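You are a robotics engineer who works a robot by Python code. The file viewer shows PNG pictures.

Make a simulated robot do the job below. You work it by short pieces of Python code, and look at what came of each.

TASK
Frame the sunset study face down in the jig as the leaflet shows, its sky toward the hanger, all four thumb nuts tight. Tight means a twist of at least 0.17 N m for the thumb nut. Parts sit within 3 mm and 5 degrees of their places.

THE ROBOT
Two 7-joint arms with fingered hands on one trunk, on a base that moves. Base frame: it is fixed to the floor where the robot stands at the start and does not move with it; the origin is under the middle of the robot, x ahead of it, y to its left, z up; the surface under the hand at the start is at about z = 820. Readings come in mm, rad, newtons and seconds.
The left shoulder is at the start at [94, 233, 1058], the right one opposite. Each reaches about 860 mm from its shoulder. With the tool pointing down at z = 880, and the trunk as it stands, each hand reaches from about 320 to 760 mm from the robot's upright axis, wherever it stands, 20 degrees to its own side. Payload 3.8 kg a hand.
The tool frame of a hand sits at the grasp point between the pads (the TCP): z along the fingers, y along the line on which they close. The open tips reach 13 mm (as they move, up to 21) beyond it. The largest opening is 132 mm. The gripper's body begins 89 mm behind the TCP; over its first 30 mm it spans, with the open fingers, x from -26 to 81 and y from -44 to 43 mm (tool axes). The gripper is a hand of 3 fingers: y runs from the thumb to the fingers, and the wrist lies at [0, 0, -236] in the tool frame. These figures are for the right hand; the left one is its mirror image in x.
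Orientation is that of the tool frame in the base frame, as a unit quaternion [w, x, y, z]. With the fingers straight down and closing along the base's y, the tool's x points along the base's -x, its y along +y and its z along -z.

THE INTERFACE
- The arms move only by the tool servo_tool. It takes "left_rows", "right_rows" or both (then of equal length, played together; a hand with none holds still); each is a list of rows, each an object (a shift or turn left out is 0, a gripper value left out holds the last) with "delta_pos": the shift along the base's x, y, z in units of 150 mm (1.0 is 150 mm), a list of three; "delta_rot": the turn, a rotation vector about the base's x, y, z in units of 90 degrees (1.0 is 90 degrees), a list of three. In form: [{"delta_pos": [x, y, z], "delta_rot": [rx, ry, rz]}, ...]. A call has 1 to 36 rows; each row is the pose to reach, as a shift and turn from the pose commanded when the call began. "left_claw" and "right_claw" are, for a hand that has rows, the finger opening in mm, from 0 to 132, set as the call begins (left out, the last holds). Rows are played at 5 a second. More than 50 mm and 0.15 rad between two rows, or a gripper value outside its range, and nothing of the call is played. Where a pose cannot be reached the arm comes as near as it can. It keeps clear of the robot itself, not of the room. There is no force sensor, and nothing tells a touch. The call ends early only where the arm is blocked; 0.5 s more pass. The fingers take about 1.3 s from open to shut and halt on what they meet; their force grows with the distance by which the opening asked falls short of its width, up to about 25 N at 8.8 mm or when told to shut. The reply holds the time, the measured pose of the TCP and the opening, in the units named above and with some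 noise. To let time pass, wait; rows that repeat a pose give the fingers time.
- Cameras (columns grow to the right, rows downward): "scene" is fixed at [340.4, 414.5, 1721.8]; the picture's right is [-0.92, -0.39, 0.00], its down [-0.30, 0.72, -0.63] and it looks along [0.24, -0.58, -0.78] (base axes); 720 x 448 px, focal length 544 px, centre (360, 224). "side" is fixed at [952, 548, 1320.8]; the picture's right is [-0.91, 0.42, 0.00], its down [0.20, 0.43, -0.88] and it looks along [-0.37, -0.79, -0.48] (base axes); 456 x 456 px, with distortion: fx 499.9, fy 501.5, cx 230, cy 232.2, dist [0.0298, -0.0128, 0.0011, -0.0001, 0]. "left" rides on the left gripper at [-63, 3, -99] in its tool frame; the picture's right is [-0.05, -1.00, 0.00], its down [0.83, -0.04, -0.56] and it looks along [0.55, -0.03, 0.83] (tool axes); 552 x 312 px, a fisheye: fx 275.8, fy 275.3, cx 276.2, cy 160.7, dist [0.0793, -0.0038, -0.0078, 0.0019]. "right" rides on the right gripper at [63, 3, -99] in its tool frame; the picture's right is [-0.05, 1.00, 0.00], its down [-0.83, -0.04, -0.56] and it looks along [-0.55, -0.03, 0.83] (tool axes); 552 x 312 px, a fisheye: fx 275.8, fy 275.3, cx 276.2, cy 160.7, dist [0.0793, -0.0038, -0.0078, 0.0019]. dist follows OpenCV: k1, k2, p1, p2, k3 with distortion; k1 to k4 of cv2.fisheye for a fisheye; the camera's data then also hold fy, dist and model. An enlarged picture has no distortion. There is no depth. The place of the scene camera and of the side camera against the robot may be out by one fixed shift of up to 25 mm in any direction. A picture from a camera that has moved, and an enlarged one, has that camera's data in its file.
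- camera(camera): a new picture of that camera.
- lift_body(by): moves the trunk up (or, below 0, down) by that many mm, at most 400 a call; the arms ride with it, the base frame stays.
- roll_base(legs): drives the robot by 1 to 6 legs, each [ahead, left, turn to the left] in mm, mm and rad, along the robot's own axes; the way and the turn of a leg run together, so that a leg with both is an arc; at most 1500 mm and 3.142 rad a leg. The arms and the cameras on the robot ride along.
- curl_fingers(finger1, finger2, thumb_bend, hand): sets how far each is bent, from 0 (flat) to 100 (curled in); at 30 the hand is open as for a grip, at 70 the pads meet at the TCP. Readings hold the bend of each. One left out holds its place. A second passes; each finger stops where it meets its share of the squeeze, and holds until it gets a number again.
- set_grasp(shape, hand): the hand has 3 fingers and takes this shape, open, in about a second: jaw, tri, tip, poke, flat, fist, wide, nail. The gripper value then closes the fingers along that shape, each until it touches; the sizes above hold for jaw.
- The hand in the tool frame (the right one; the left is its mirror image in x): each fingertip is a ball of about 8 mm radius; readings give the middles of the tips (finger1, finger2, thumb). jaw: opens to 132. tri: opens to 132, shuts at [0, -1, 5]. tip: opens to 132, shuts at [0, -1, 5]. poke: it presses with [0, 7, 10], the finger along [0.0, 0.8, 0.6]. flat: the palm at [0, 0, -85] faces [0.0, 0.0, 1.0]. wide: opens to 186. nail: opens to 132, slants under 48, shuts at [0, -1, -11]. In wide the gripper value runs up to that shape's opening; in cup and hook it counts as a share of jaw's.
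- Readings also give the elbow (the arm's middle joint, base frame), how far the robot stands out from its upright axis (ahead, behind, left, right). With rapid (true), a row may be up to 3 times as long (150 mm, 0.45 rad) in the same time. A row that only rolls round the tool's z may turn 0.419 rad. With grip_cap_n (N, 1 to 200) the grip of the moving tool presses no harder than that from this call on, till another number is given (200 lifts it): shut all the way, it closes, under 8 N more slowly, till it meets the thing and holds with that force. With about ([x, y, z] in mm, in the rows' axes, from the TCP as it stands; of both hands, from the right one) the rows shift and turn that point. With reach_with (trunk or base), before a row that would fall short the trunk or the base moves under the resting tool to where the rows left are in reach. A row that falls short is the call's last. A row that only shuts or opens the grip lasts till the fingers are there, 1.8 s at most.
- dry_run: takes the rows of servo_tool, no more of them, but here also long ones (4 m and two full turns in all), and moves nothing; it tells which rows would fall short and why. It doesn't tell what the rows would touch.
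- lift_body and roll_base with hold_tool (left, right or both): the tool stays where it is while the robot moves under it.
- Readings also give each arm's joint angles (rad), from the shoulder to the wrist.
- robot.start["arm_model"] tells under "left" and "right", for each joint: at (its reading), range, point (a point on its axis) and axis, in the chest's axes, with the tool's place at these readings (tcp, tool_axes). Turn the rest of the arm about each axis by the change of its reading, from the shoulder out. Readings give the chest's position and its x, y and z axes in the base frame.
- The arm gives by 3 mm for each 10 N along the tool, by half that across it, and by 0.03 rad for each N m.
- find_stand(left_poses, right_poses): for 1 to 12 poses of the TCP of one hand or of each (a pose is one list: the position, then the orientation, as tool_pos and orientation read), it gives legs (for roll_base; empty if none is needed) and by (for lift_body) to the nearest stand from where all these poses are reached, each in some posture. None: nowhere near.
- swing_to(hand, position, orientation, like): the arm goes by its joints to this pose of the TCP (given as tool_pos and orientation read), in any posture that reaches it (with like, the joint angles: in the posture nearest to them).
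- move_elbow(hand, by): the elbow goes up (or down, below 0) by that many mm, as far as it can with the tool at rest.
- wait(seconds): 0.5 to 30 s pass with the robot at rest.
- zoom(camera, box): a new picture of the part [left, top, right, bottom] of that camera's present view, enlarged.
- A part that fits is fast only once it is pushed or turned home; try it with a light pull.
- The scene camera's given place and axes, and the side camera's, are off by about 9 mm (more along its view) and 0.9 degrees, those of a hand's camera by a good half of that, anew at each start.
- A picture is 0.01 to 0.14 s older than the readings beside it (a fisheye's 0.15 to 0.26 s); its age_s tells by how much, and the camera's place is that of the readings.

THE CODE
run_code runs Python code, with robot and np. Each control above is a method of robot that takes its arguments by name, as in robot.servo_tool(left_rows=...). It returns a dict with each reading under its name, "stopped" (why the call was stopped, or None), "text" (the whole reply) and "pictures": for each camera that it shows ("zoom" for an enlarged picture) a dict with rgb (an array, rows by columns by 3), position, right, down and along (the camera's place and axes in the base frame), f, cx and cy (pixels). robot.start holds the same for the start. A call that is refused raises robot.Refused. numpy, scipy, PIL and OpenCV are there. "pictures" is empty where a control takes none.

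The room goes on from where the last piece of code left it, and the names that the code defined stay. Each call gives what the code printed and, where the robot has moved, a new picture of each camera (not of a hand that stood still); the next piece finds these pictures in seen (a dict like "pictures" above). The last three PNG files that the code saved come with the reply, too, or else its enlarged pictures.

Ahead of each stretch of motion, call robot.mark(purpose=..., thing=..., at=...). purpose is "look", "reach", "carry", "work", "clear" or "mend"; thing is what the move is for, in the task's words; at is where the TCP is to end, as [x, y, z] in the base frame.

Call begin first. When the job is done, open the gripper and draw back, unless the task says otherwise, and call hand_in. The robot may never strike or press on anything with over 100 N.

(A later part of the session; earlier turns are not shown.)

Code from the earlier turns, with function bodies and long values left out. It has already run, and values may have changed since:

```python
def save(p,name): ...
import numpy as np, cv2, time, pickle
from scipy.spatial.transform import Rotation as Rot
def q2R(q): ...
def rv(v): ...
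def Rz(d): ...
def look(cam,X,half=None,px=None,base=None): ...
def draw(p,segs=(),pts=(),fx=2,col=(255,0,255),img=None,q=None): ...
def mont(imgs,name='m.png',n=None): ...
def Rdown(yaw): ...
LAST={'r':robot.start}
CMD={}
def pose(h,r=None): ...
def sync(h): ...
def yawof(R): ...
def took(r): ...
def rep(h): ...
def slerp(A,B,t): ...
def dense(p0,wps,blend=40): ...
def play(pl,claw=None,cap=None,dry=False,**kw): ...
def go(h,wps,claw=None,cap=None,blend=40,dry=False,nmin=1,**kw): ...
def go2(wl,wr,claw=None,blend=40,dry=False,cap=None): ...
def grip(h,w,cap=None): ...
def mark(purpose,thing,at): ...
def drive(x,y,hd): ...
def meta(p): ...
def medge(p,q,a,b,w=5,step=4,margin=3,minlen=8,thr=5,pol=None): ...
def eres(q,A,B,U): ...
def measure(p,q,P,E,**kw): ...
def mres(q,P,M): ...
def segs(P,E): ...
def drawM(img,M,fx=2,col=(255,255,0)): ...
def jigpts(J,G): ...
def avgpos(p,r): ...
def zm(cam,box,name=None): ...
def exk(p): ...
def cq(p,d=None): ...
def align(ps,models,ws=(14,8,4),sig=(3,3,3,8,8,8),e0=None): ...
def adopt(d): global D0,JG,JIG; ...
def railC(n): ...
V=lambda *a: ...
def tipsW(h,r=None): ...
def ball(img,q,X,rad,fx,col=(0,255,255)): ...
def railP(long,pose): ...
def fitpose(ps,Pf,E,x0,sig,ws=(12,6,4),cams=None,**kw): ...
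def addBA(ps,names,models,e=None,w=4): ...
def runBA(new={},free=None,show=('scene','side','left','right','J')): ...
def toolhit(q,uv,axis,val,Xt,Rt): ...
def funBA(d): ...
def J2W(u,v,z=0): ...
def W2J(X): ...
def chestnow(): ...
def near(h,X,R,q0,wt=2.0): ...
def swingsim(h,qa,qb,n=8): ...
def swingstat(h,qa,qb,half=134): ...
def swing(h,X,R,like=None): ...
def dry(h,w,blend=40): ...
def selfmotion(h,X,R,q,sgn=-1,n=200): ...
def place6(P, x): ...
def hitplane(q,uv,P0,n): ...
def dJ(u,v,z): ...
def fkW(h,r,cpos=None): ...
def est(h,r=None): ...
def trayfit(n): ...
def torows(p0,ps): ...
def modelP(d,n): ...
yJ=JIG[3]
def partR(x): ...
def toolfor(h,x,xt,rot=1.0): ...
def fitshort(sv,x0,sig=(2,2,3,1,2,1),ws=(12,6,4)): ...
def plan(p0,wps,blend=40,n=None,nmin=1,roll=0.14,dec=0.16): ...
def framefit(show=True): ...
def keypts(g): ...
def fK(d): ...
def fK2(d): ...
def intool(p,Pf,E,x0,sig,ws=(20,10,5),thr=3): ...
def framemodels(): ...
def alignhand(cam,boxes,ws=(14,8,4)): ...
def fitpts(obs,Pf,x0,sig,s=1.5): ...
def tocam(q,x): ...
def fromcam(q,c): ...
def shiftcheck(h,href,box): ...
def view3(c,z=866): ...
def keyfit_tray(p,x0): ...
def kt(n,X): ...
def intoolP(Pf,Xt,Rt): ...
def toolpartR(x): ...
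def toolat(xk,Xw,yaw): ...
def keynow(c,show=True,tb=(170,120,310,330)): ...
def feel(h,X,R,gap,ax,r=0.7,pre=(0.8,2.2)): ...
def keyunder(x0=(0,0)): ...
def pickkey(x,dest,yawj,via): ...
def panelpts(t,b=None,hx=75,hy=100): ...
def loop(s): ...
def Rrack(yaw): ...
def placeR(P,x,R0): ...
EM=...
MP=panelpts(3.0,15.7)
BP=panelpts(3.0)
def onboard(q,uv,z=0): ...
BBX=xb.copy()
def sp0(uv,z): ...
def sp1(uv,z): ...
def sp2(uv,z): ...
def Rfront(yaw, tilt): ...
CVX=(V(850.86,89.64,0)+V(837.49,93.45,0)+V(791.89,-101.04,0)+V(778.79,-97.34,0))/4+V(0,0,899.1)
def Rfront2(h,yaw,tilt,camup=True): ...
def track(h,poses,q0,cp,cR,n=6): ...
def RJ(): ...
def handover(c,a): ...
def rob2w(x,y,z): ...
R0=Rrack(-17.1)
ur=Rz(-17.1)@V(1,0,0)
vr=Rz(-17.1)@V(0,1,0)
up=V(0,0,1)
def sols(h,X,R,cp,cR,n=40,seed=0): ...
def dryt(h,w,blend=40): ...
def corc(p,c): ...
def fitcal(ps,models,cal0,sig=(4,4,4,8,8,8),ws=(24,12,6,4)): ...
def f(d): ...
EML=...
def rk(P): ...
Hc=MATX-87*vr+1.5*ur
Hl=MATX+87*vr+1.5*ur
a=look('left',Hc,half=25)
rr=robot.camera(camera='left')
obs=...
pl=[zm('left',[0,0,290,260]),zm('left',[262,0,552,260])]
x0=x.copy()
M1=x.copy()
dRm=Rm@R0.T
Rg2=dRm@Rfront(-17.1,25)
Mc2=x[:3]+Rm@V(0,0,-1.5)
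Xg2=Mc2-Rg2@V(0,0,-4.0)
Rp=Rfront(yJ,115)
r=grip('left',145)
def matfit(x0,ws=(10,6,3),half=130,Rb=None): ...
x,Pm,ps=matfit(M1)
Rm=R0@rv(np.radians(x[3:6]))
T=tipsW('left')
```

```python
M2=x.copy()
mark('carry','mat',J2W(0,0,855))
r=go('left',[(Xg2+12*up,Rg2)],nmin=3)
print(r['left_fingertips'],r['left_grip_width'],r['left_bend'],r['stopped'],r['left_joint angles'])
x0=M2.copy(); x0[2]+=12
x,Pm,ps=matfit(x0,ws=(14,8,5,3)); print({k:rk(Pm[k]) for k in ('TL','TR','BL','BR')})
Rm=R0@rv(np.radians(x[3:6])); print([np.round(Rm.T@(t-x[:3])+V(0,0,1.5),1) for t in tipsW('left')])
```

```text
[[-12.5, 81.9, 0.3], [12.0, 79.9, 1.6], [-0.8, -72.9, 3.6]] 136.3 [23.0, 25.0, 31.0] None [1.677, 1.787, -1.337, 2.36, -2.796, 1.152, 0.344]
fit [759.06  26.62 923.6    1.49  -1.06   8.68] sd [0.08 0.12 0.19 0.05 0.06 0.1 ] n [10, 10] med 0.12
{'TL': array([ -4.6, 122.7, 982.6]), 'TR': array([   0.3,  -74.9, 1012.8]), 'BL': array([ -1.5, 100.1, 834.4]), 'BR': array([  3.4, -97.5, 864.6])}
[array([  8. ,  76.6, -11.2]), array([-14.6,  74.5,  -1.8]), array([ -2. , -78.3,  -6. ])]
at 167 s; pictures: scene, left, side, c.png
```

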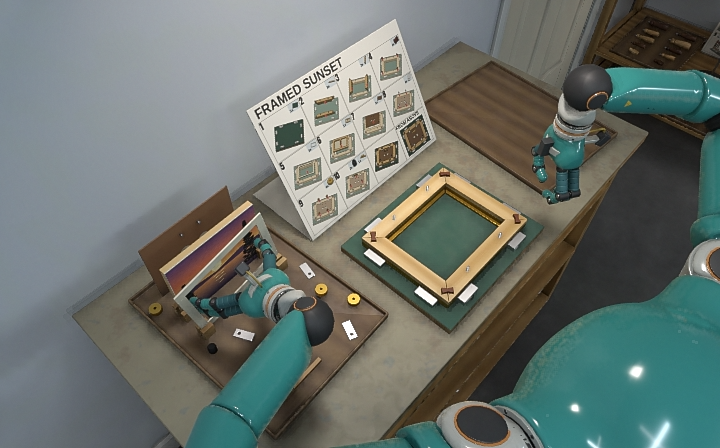

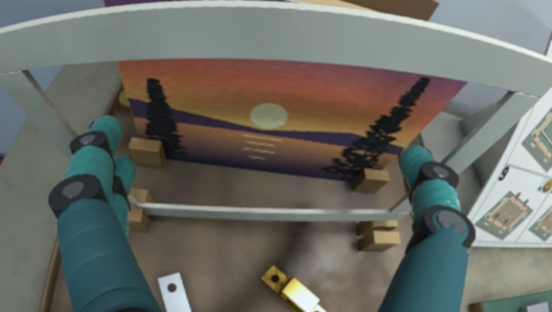

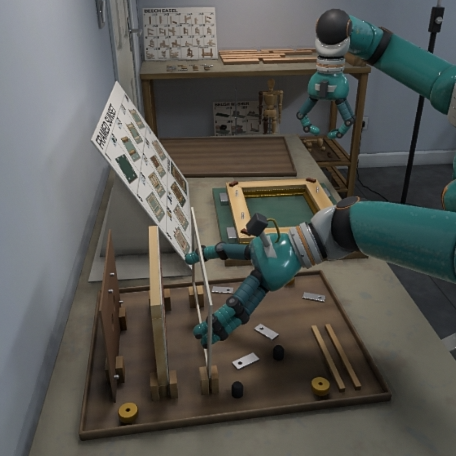

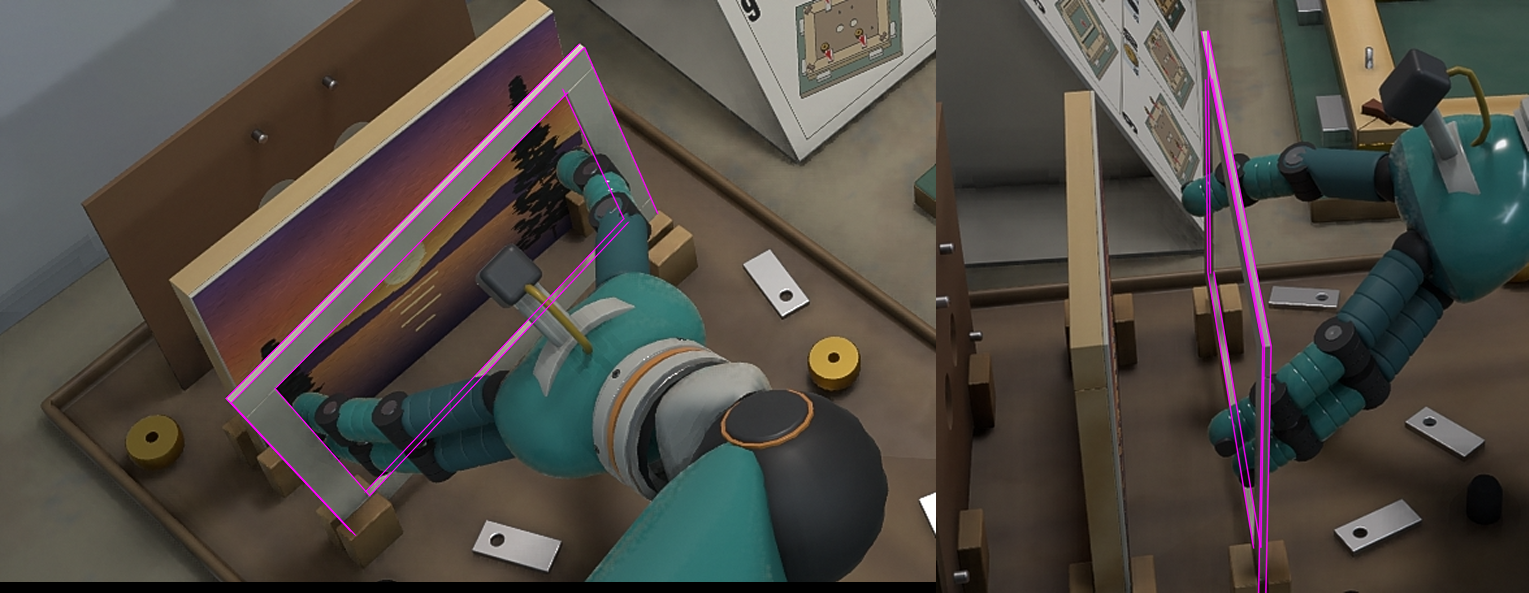

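```python
print(LAST['r']['left_tool_pos'],CMD['left'][0],LAST['r']['chest position'])
print(np.degrees(Rot.from_matrix(q2R(LAST['r']['left_orientation'])@CMD['left'][1].T).as_rotvec()))
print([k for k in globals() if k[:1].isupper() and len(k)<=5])
CP=panelpts(14); 
ECV=[('TL','TR'),('TLb','TRb'),('TL','BL'),('TLb','BLb'),('TR','BR'),('TL','TLb')]
ps=[look('scene',CVX,half=130),look('side',CVX,half=130)]
cv0=np.r_[CVX-7*ur,0,0,0]
x,Ms=fitpose(ps,lambda x:placeR(CP,x,R0),ECV,cv0,[3,3,1,3,1,1],ws=(12,8,5,3)); print(cv0)
xb,Ms=fitpose(ps,lambda x:placeR(BP,x,R0),[('TL','TR'),('TLb','TRb'),('TL','BL'),('TLb','BLb'),('TR','BR')],np.r_[BBX,0,0,0],[3,3,1,3,1,1],ws=(12,8,5,3)); print(BBX)
mont([draw(p,segs(placeR(CP,cv0,R0),ECV)+segs(placeR(BP,np.r_[BBX,0,0,0],R0),loop('')),fx=1.5) for p in ps],'c.png')
a=zm('side',[60,250,420,450]); save(a,'a.png')
mont([look('side',Hl,half=25)['rgb'],look('scene',Hl,half=30)['rgb']],'b.png')
```

```text
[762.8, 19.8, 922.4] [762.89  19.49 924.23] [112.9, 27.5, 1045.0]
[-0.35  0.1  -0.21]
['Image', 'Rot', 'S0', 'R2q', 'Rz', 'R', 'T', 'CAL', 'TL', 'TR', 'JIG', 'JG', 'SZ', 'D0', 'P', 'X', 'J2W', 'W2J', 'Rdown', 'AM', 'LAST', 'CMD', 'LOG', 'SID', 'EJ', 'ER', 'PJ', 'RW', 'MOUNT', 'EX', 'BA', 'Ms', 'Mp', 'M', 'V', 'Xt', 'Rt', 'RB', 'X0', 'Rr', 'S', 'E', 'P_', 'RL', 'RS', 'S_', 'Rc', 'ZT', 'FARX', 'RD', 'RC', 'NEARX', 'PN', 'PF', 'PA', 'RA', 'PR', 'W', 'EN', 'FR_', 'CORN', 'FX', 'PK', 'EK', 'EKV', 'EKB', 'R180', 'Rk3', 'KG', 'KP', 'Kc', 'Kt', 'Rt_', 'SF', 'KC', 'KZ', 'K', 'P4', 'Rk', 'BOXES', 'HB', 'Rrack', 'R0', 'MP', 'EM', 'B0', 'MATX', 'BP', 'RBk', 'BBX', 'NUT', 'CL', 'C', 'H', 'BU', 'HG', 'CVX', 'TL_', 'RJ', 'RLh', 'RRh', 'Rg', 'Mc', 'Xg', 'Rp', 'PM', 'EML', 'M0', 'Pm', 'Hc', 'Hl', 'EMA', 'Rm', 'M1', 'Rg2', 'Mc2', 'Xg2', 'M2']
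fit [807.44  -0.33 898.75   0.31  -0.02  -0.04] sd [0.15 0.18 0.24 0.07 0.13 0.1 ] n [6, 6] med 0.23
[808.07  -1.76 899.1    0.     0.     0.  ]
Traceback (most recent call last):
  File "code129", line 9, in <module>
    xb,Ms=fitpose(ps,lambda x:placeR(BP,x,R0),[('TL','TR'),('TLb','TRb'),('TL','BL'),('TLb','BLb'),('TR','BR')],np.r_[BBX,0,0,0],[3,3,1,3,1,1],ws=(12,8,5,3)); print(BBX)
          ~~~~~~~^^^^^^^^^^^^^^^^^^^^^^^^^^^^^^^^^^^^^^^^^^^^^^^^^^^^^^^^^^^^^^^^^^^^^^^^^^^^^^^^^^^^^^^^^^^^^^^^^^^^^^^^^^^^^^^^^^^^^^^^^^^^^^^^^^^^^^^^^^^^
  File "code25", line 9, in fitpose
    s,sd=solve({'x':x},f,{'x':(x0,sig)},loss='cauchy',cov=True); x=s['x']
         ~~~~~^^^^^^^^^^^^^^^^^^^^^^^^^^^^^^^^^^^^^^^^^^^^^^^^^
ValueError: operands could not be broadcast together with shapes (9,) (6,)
at 169 s; pictures: 872_zoom.png, 874_zoom.png
```

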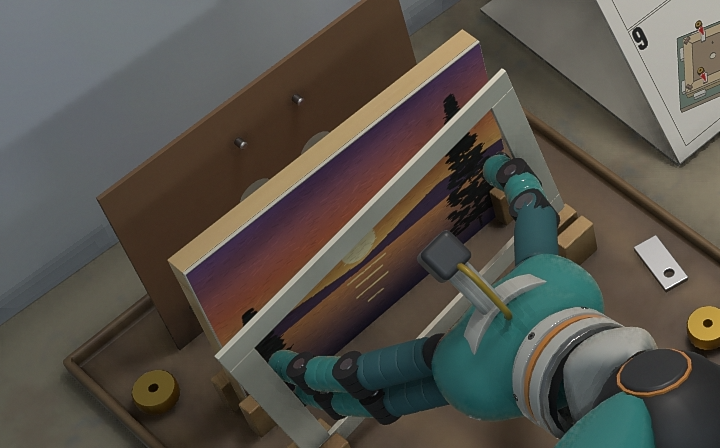

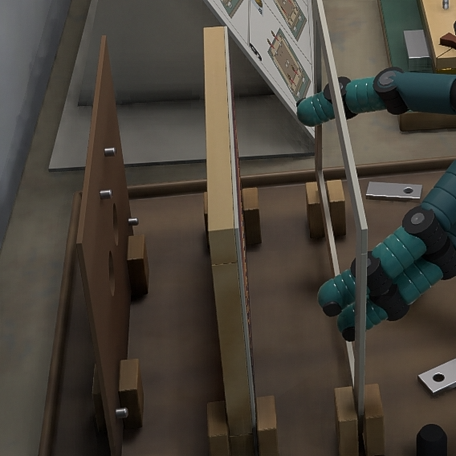

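```python
xm,Pm,ps=matfit(np.r_[759.06,26.62,923.6,1.49,-1.06,8.68],ws=(6,3))
Rm=R0@rv(np.radians(xm[3:6])); nm=Rm[:,2]; nt=Rrack(-16.8)[:,2]
ax=np.cross(nm,nt); dR=rv(ax); print(np.degrees(ax))
Pv=Pm['BL']-8*vr+10*up
X,R=CMD['left']; X1=Pv+dR@(X-Pv); R1=dR@R
print(rk(X),rk(X1))
w=[(X1+3*up,R1,4),(X1+32*up,R1,10)]
print(dryt('left',w))
r=go('left',w,blend=3)
print(r['left_fingertips'],r['left_grip_width'],r['left_bend'],r['stopped'],r['left_joint angles'],r['left_tool_pos'],CMD['left'][0])
x0=xm.copy(); x0[:3]=Pv+dR@(xm[:3]-Pv)+32*up; x0[3:5]=(0.3,0)
x,Pm,ps=matfit(x0,ws=(14,8,5,3)); print({k:rk(Pm[k]) for k in ('TL','TR','BL','BR')})
Rm=R0@rv(np.radians(x[3:6])); print([np.round(Rm.T@(t-x[:3])+V(0,0,1.5),1) for t in tipsW('left')])
```

```text
fit [758.79  26.46 923.46   1.42  -1.11   8.56] sd [0.08 0.12 0.19 0.05 0.06 0.1 ] n [10, 10] med 0.11
[ 0.29  0.96 -1.2 ]
[  5.2   6.9 924.2] [  4.8   6.8 924.1]
every row is in reach
[[-12.3, 80.4, 0.8], [12.4, 81.2, 2.0], [0.7, -71.6, 3.5]] 136.6 [24.0, 24.0, 31.0] None [1.74, 1.833, -1.279, 2.36, -2.639, 1.126, 0.234] [761.0, 19.8, 954.5] [762.47  19.49 956.12]
fit [757.68  26.52 955.69   0.86  -0.24   8.46] sd [0.08 0.12 0.19 0.06 0.06 0.1 ] n [10, 10] med 0.12
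{'TL': array([  -3.7,  122. , 1015.2]), 'TR': array([  -0.8,  -75.8, 1044.6]), 'BL': array([ -2.9, 100. , 866.8]), 'BR': array([ -0. , -97.8, 896.2])}
[array([  7.6,  75.1, -11.6]), array([-15.2,  75.8,  -1.9]), array([ -3.2, -77. ,  -4.7])]
at 174 s; pictures: scene, left, side, c.png
```

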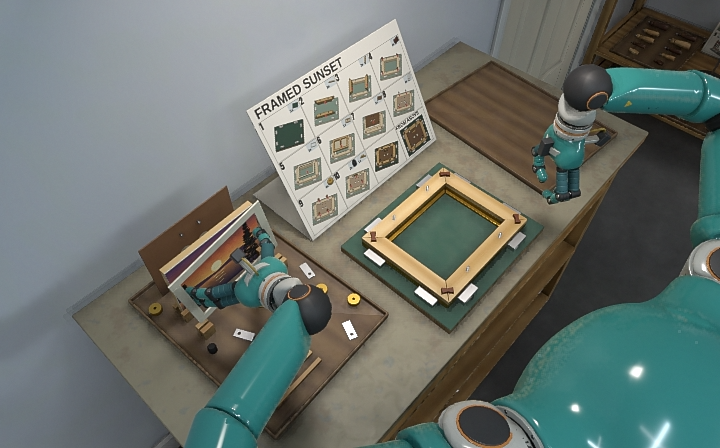

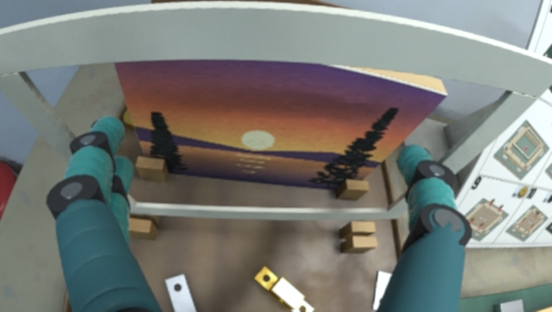

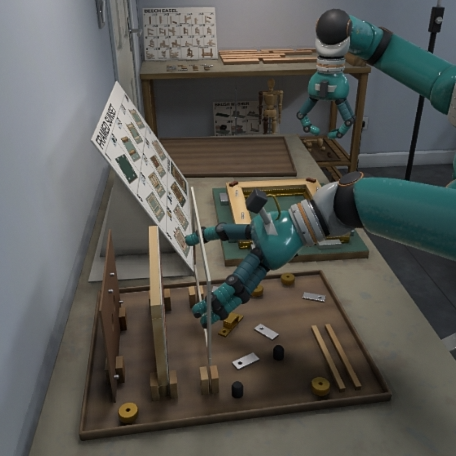

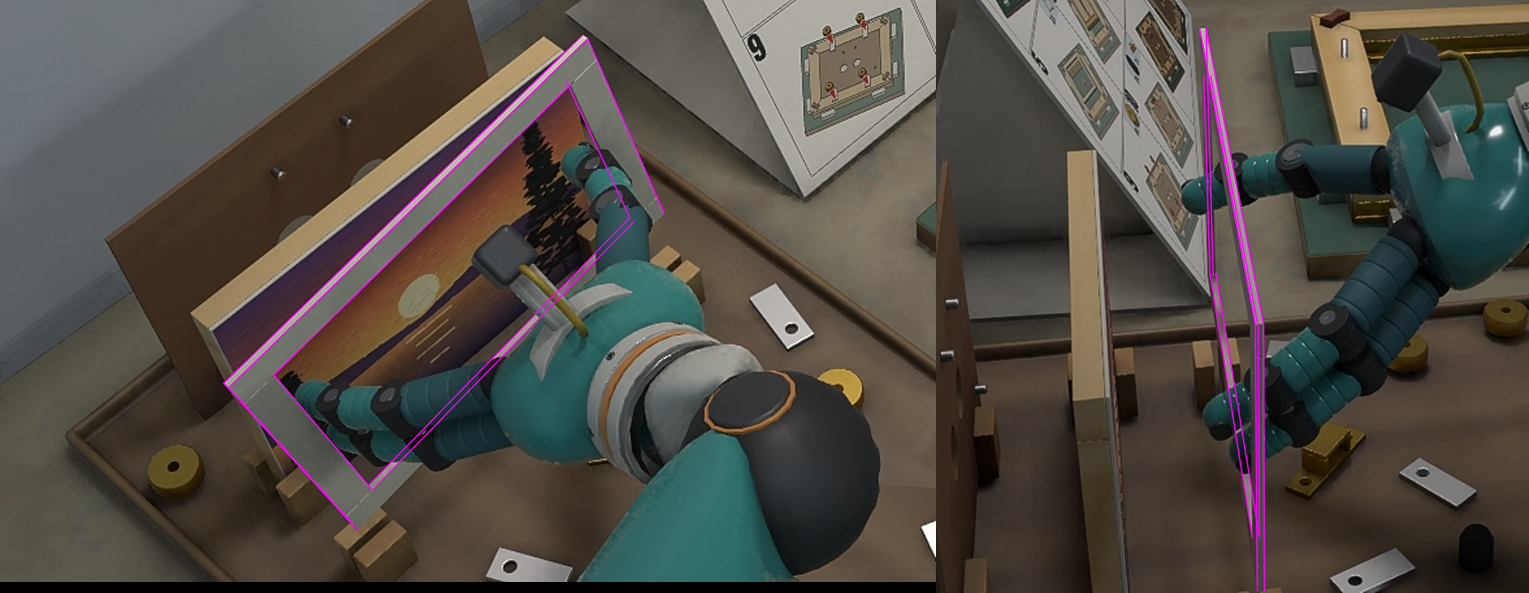

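```python
Xt,Rt=np.array(LAST['r']['left_tool_pos']),q2R(LAST['r']['left_orientation'])
def inhand(h,Xp,Rp_):
    Xt,Rt=np.array(LAST['r'][h+'_tool_pos']),q2R(LAST['r'][h+'_orientation']); return Rt.T@(Xp-Xt),Rt.T@Rp_
def toolto(ih,Xp,Rp_):
    R=Rp_@ih[1].T; return np.array(Xp)-R@ih[0],R
IH=inhand('left',x[:3],Rm)
def pitchR(yaw,a): return Rz(yaw)@rv([0,np.radians(a),0])@Rrack(0)
w=[toolto(IH,J2W(150,330,968),pitchR(-18,22)),toolto(IH,J2W(20,60,925),pitchR(yJ,82)),toolto(IH,J2W(0,0,886),RJ())]
print(dryt('left',w))
if 'short' not in dryt('left',w):
    r=go('left',w,blend=60)
    print(r['left_fingertips'],r['left_grip_width'],r['stopped'],r['left_joint angles'],r['left_tool_pos'],CMD['left'][0])
```

```text
every row is in reach
[[-12.3, 80.4, 0.8], [11.7, 80.4, 1.3], [0.9, -71.6, 2.3]] 137.0 None [2.073, 0.497, -1.218, 1.098, -1.136, 1.737, -0.182] [443.2, -274.9, 881.5] [ 444.05 -275.52  880.94]
at 179 s; pictures: scene, left, side
```

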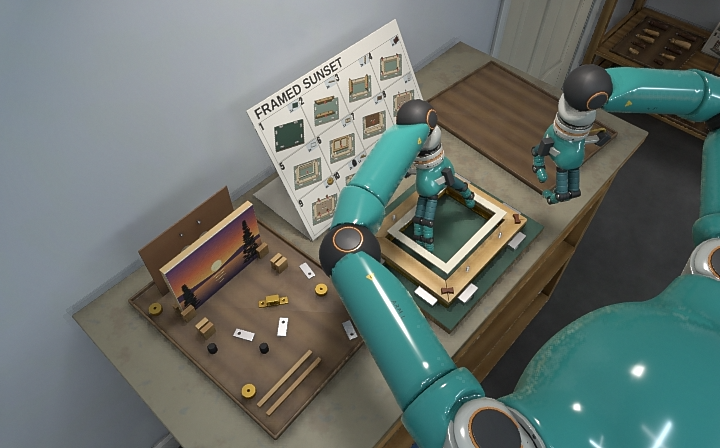

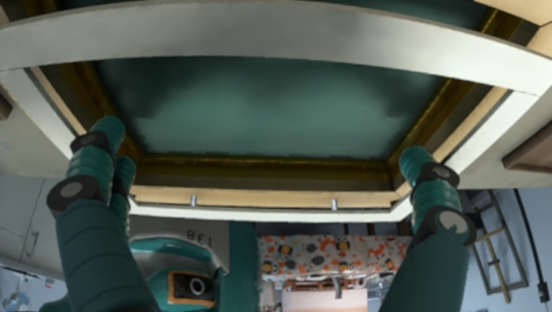

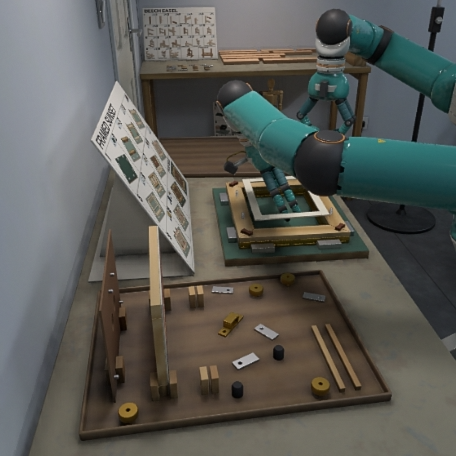

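```python
EMT=loop('')+loop('i')
def flatfit(P,E,x0,ws=(12,8,5,3),cams=('scene','side'),half=135,name='c.png',sig=(3,3,3,2,2,2)):
    c=J2W(*x0[:3]); ps=[look(cam,c,half=half) for cam in cams]
    x,Ms=fitpose(ps,lambda x:place6(P,x),E,x0,sig,ws=ws)
    Pm=place6(P,x); mont([draw(p,segs(Pm,E),fx=1.4) for p in ps],name); return x,Pm,ps
x,Pm,ps=flatfit(MP,EMT,V(0,0,886,0,0,0))
p=look('right',J2W(0,0,880),half=130); 
im=draw(p,segs(Pm,EMT),fx=1.8)
for P,E in framemodels()[:4]: im=draw(p,segs(P,E),fx=1.8,img=im,col=(0,255,255))
save(im,'b.png')
```

```text
fit [  0.72  -5.36 886.09   0.09  -0.87   5.84] sd [0.11 0.22 0.17 0.11 0.07 0.14] n [8, 8] med 0.25
at 183 s; pictures: c.png, b.png
```

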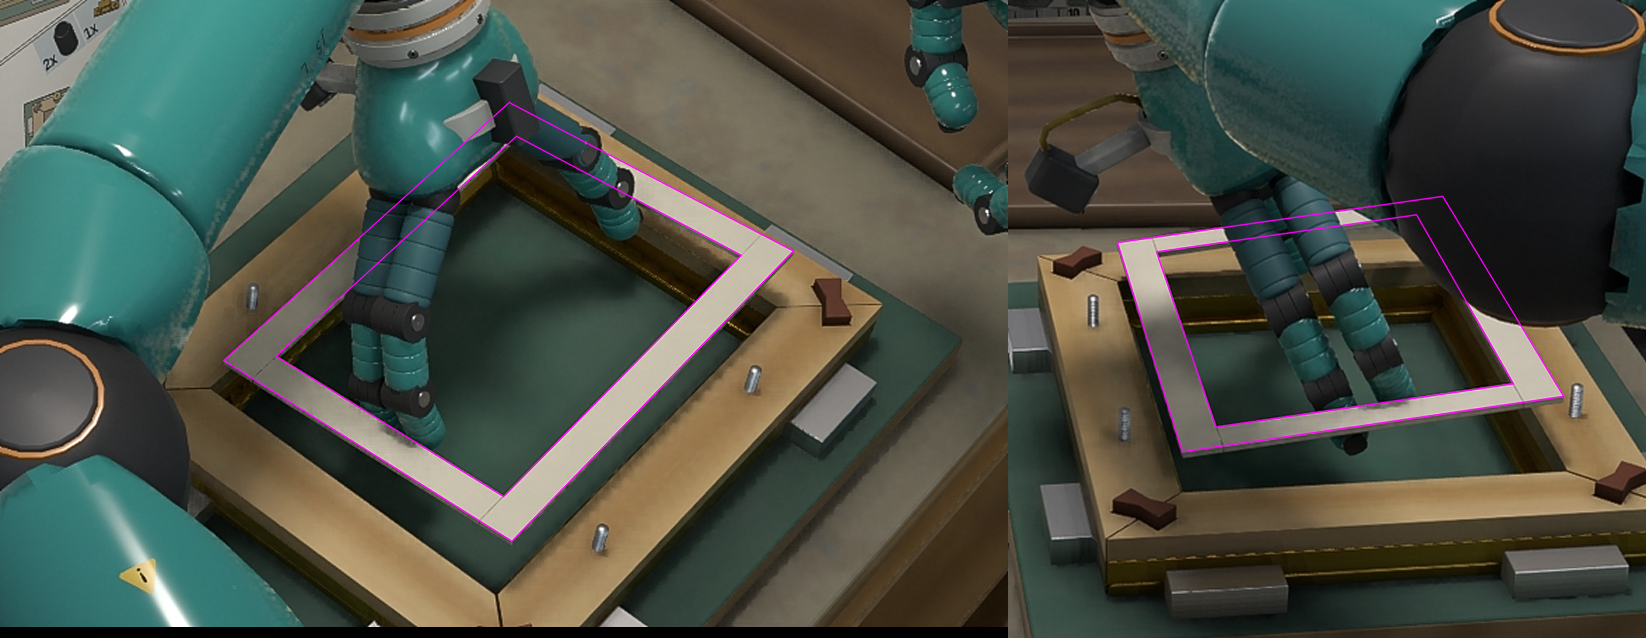

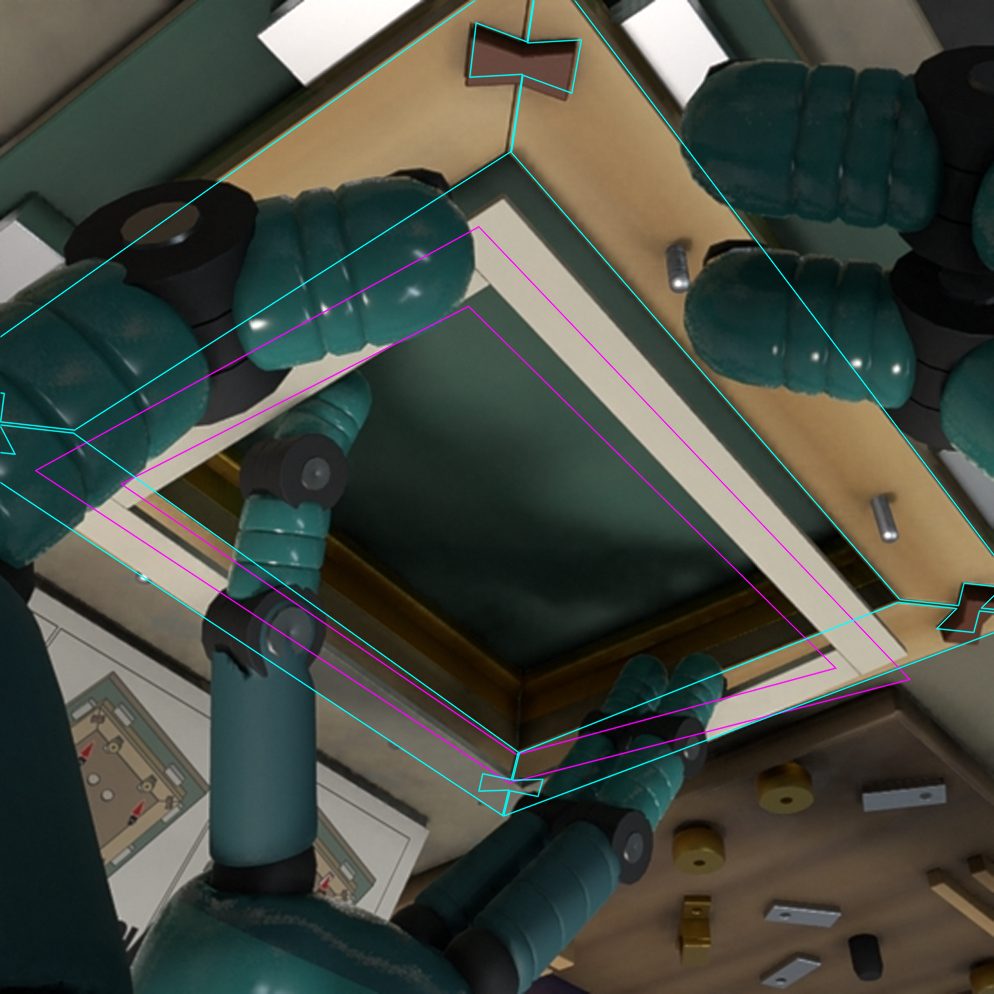

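```python
c=J2W(0,0,885); PS=[]
for k in range(2):
    PS.append([look('scene',c,half=135),look('side',c,half=135),look('right',c,half=130)])
for ps in PS:
    x1,Ms=fitpose(ps[:2],lambda x:place6(MP,x),EMT,x,(3,3,3,2,2,2),ws=(20,12,6,3))
Pm=place6(MP,x1)
mont([draw(p,segs(Pm,EMT),fx=1.2) for p in PS[1]],'c.png')
mont([draw(p,segs(Pm,EMT),fx=1.2) for p in PS[0]],'b.png')
```

```text
fit [ -0.59  -0.55 885.23  -0.37   0.41  -3.09] sd [0.12 0.22 0.17 0.12 0.07 0.15] n [8, 8] med 0.31
fit [ -0.59  -0.57 885.23  -0.37   0.42  -3.09] sd [0.12 0.22 0.17 0.12 0.07 0.15] n [8, 8] med 0.3
at 183 s; pictures: none, as the robot has not moved
```

View /tmp/c.png

```text
The path /tmp/c.png does not exist. Please provide a valid path.
```

```python
import os; print(os.getcwd())
mont([draw(p,segs(Pm,EMT),fx=1.2) for p in PS[1][1:]],'d.png')
print([np.round(partR(x1).T@(t-J2W(*x1[:3]))+V(0,0,1.5),1) for t in tipsW('left')])
print([np.round(W2J(t),1) for t in tipsW('left')])
T=tipsW('left')
mont([look('side',T[:2].mean(0),half=30)['rgb'],look('right',T[:2].mean(0),half=30)['rgb'],look('right',T[2],half=30)['rgb']],'e.png')
```

```text
/workdir/runs/start0
[array([  6. ,  75.9, -11. ]), array([-15.2,  75.8,   0.2]), array([ -2.9, -76.1,  -1.6])]
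[array([  6.5,  75.4, 873.6]), array([-15.2,  75.3, 883.6]), array([ -3.8, -76.6, 881.4])]
at 183 s; pictures: d.png, e.png
```

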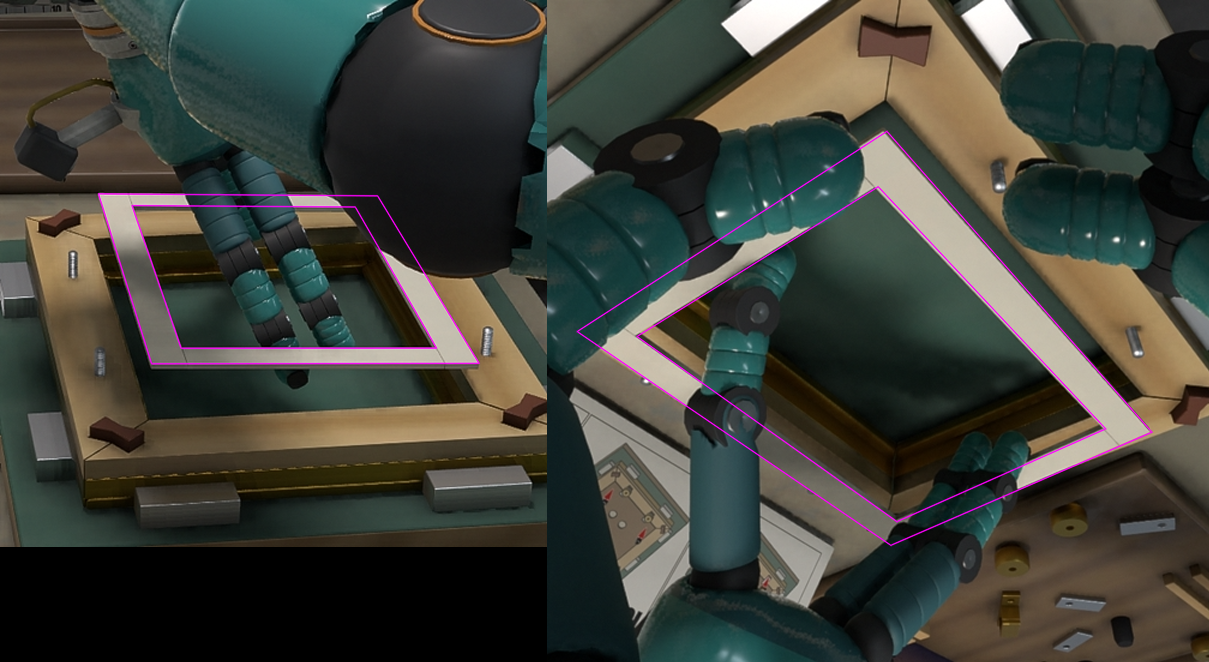

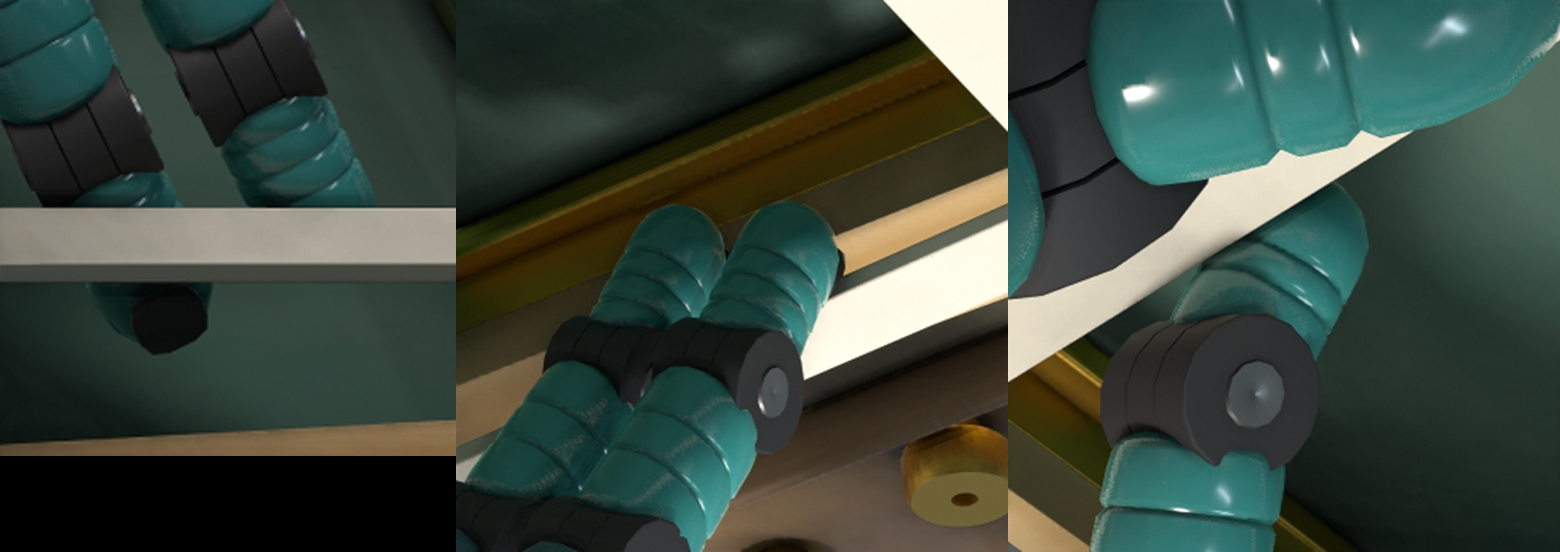

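```python
Xa,Ra=toolfor('left',x1,V(0,0,872,0,0,0)); Xb,Rb=toolfor('left',x1,V(0,0,860.5,0,0,0))
mark('carry','mat',Xb)
r=go('left',[(Xa,Ra,8),(Xb,Rb,5)],blend=3)
print(r['left_fingertips'],r['left_grip_width'],r['stopped'],r['left_tool_pos'],CMD['left'][0])
c=J2W(0,0,860); ps=[look('scene',c,half=135),look('side',c,half=135),look('right',c,half=130)]
x2,Ms=fitpose(ps[:2],lambda x:place6(MP,x),EMT,V(0,0,860,0,0,0),(3,3,3,2,2,2),ws=(12,6,3))
Pm=place6(MP,x2)
mont([draw(p,segs(Pm,EMT),fx=1.2) for p in ps[1:]],'d.png'); save(draw(ps[0],segs(Pm,EMT),fx=1.5),'e.png')
print([np.round(W2J(t),1) for t in tipsW('left')])
```

```text
[[-12.2, 81.4, 1.3], [11.8, 79.0, 1.7], [-0.2, -73.2, 3.1]] 136.4 None [443.8, -274.2, 855.9] [ 444.6  -275.16  856.33]
fit [  0.31  -1.3  859.98   0.19  -0.42   3.29] sd [0.11 0.21 0.17 0.1  0.07 0.14] n [8, 8] med 0.18
[array([  5.5,  77.3, 846.6]), array([-15.6,  74.7, 858. ]), array([ -2.4, -77.4, 855.1])]
at 184 s; pictures: scene, left, side, d.png, e.png
```

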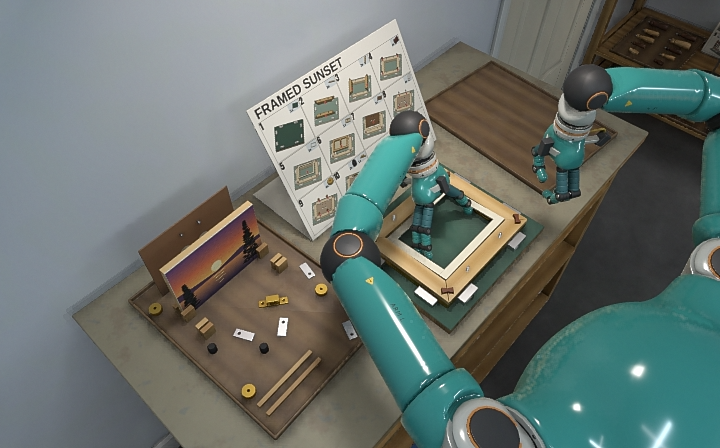

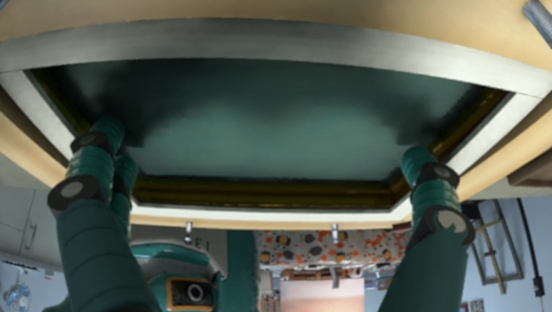

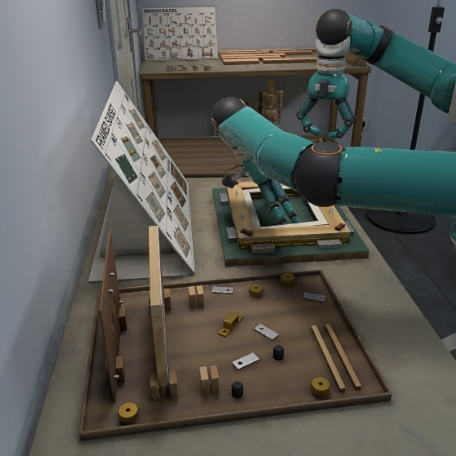

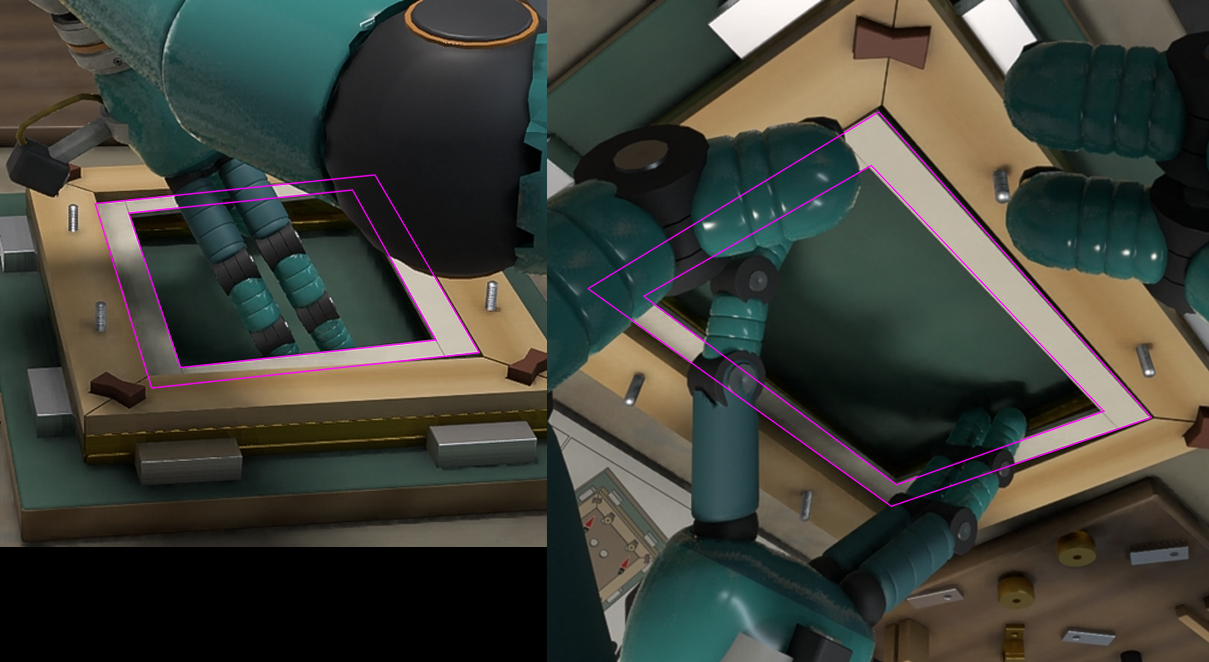

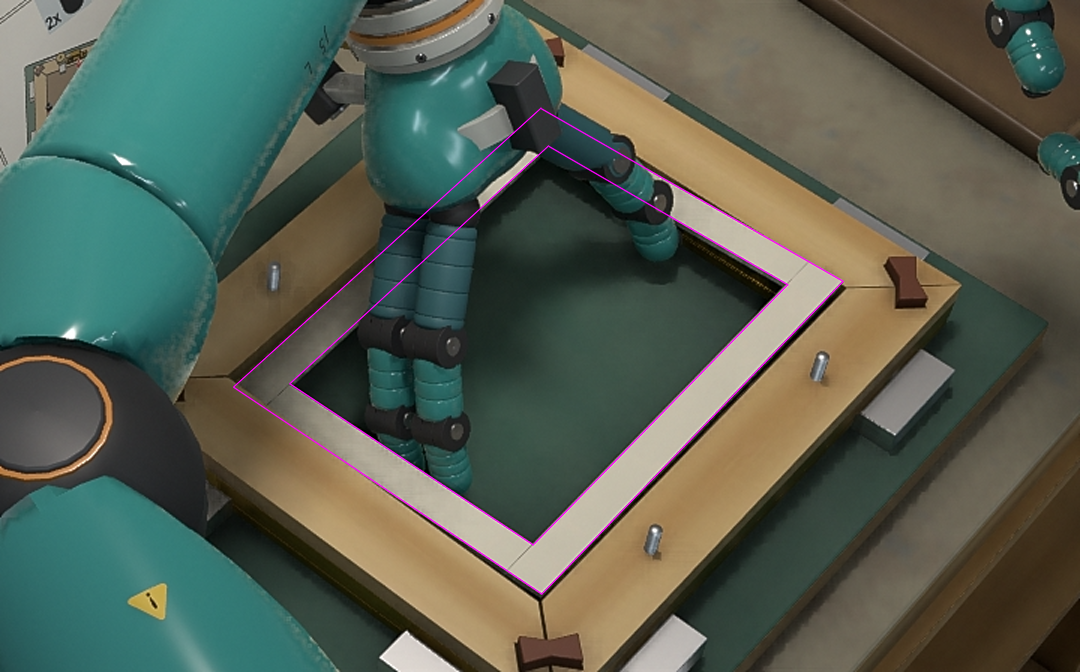

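```python
mark('clear','mat',CMD['left'][0])
r=grip('left',108)
print(r['left_fingertips'],r['left_grip_width'],r['stopped'])
c=J2W(0,0,850); ps=[look('scene',c,half=135),look('side',c,half=135),look('right',c,half=130)]
x3,Ms=fitpose(ps,lambda x:place6(MP,x),loop('i'),V(0,0,845.5,0,0,0),(2,2,3,1,1,1),ws=(12,6,3))
Pm=place6(MP,x3)
mont([draw(p,segs(Pm,EMT),fx=1.2) for p in ps[1:]],'d.png'); save(draw(ps[0],segs(Pm,EMT),fx=1.5),'e.png')
```

```text
[[-12.1, 70.8, 4.2], [13.0, 69.5, 4.4], [0.3, -67.3, 4.3]] 122.4 None
fit [  0.39  -1.85 845.08   0.04  -0.02   0.16] sd [0.16 0.19 0.15 0.12 0.12 0.18] n [4, 3, 3] med 0.41
at 185 s; pictures: scene, left, side, d.png, e.png
```

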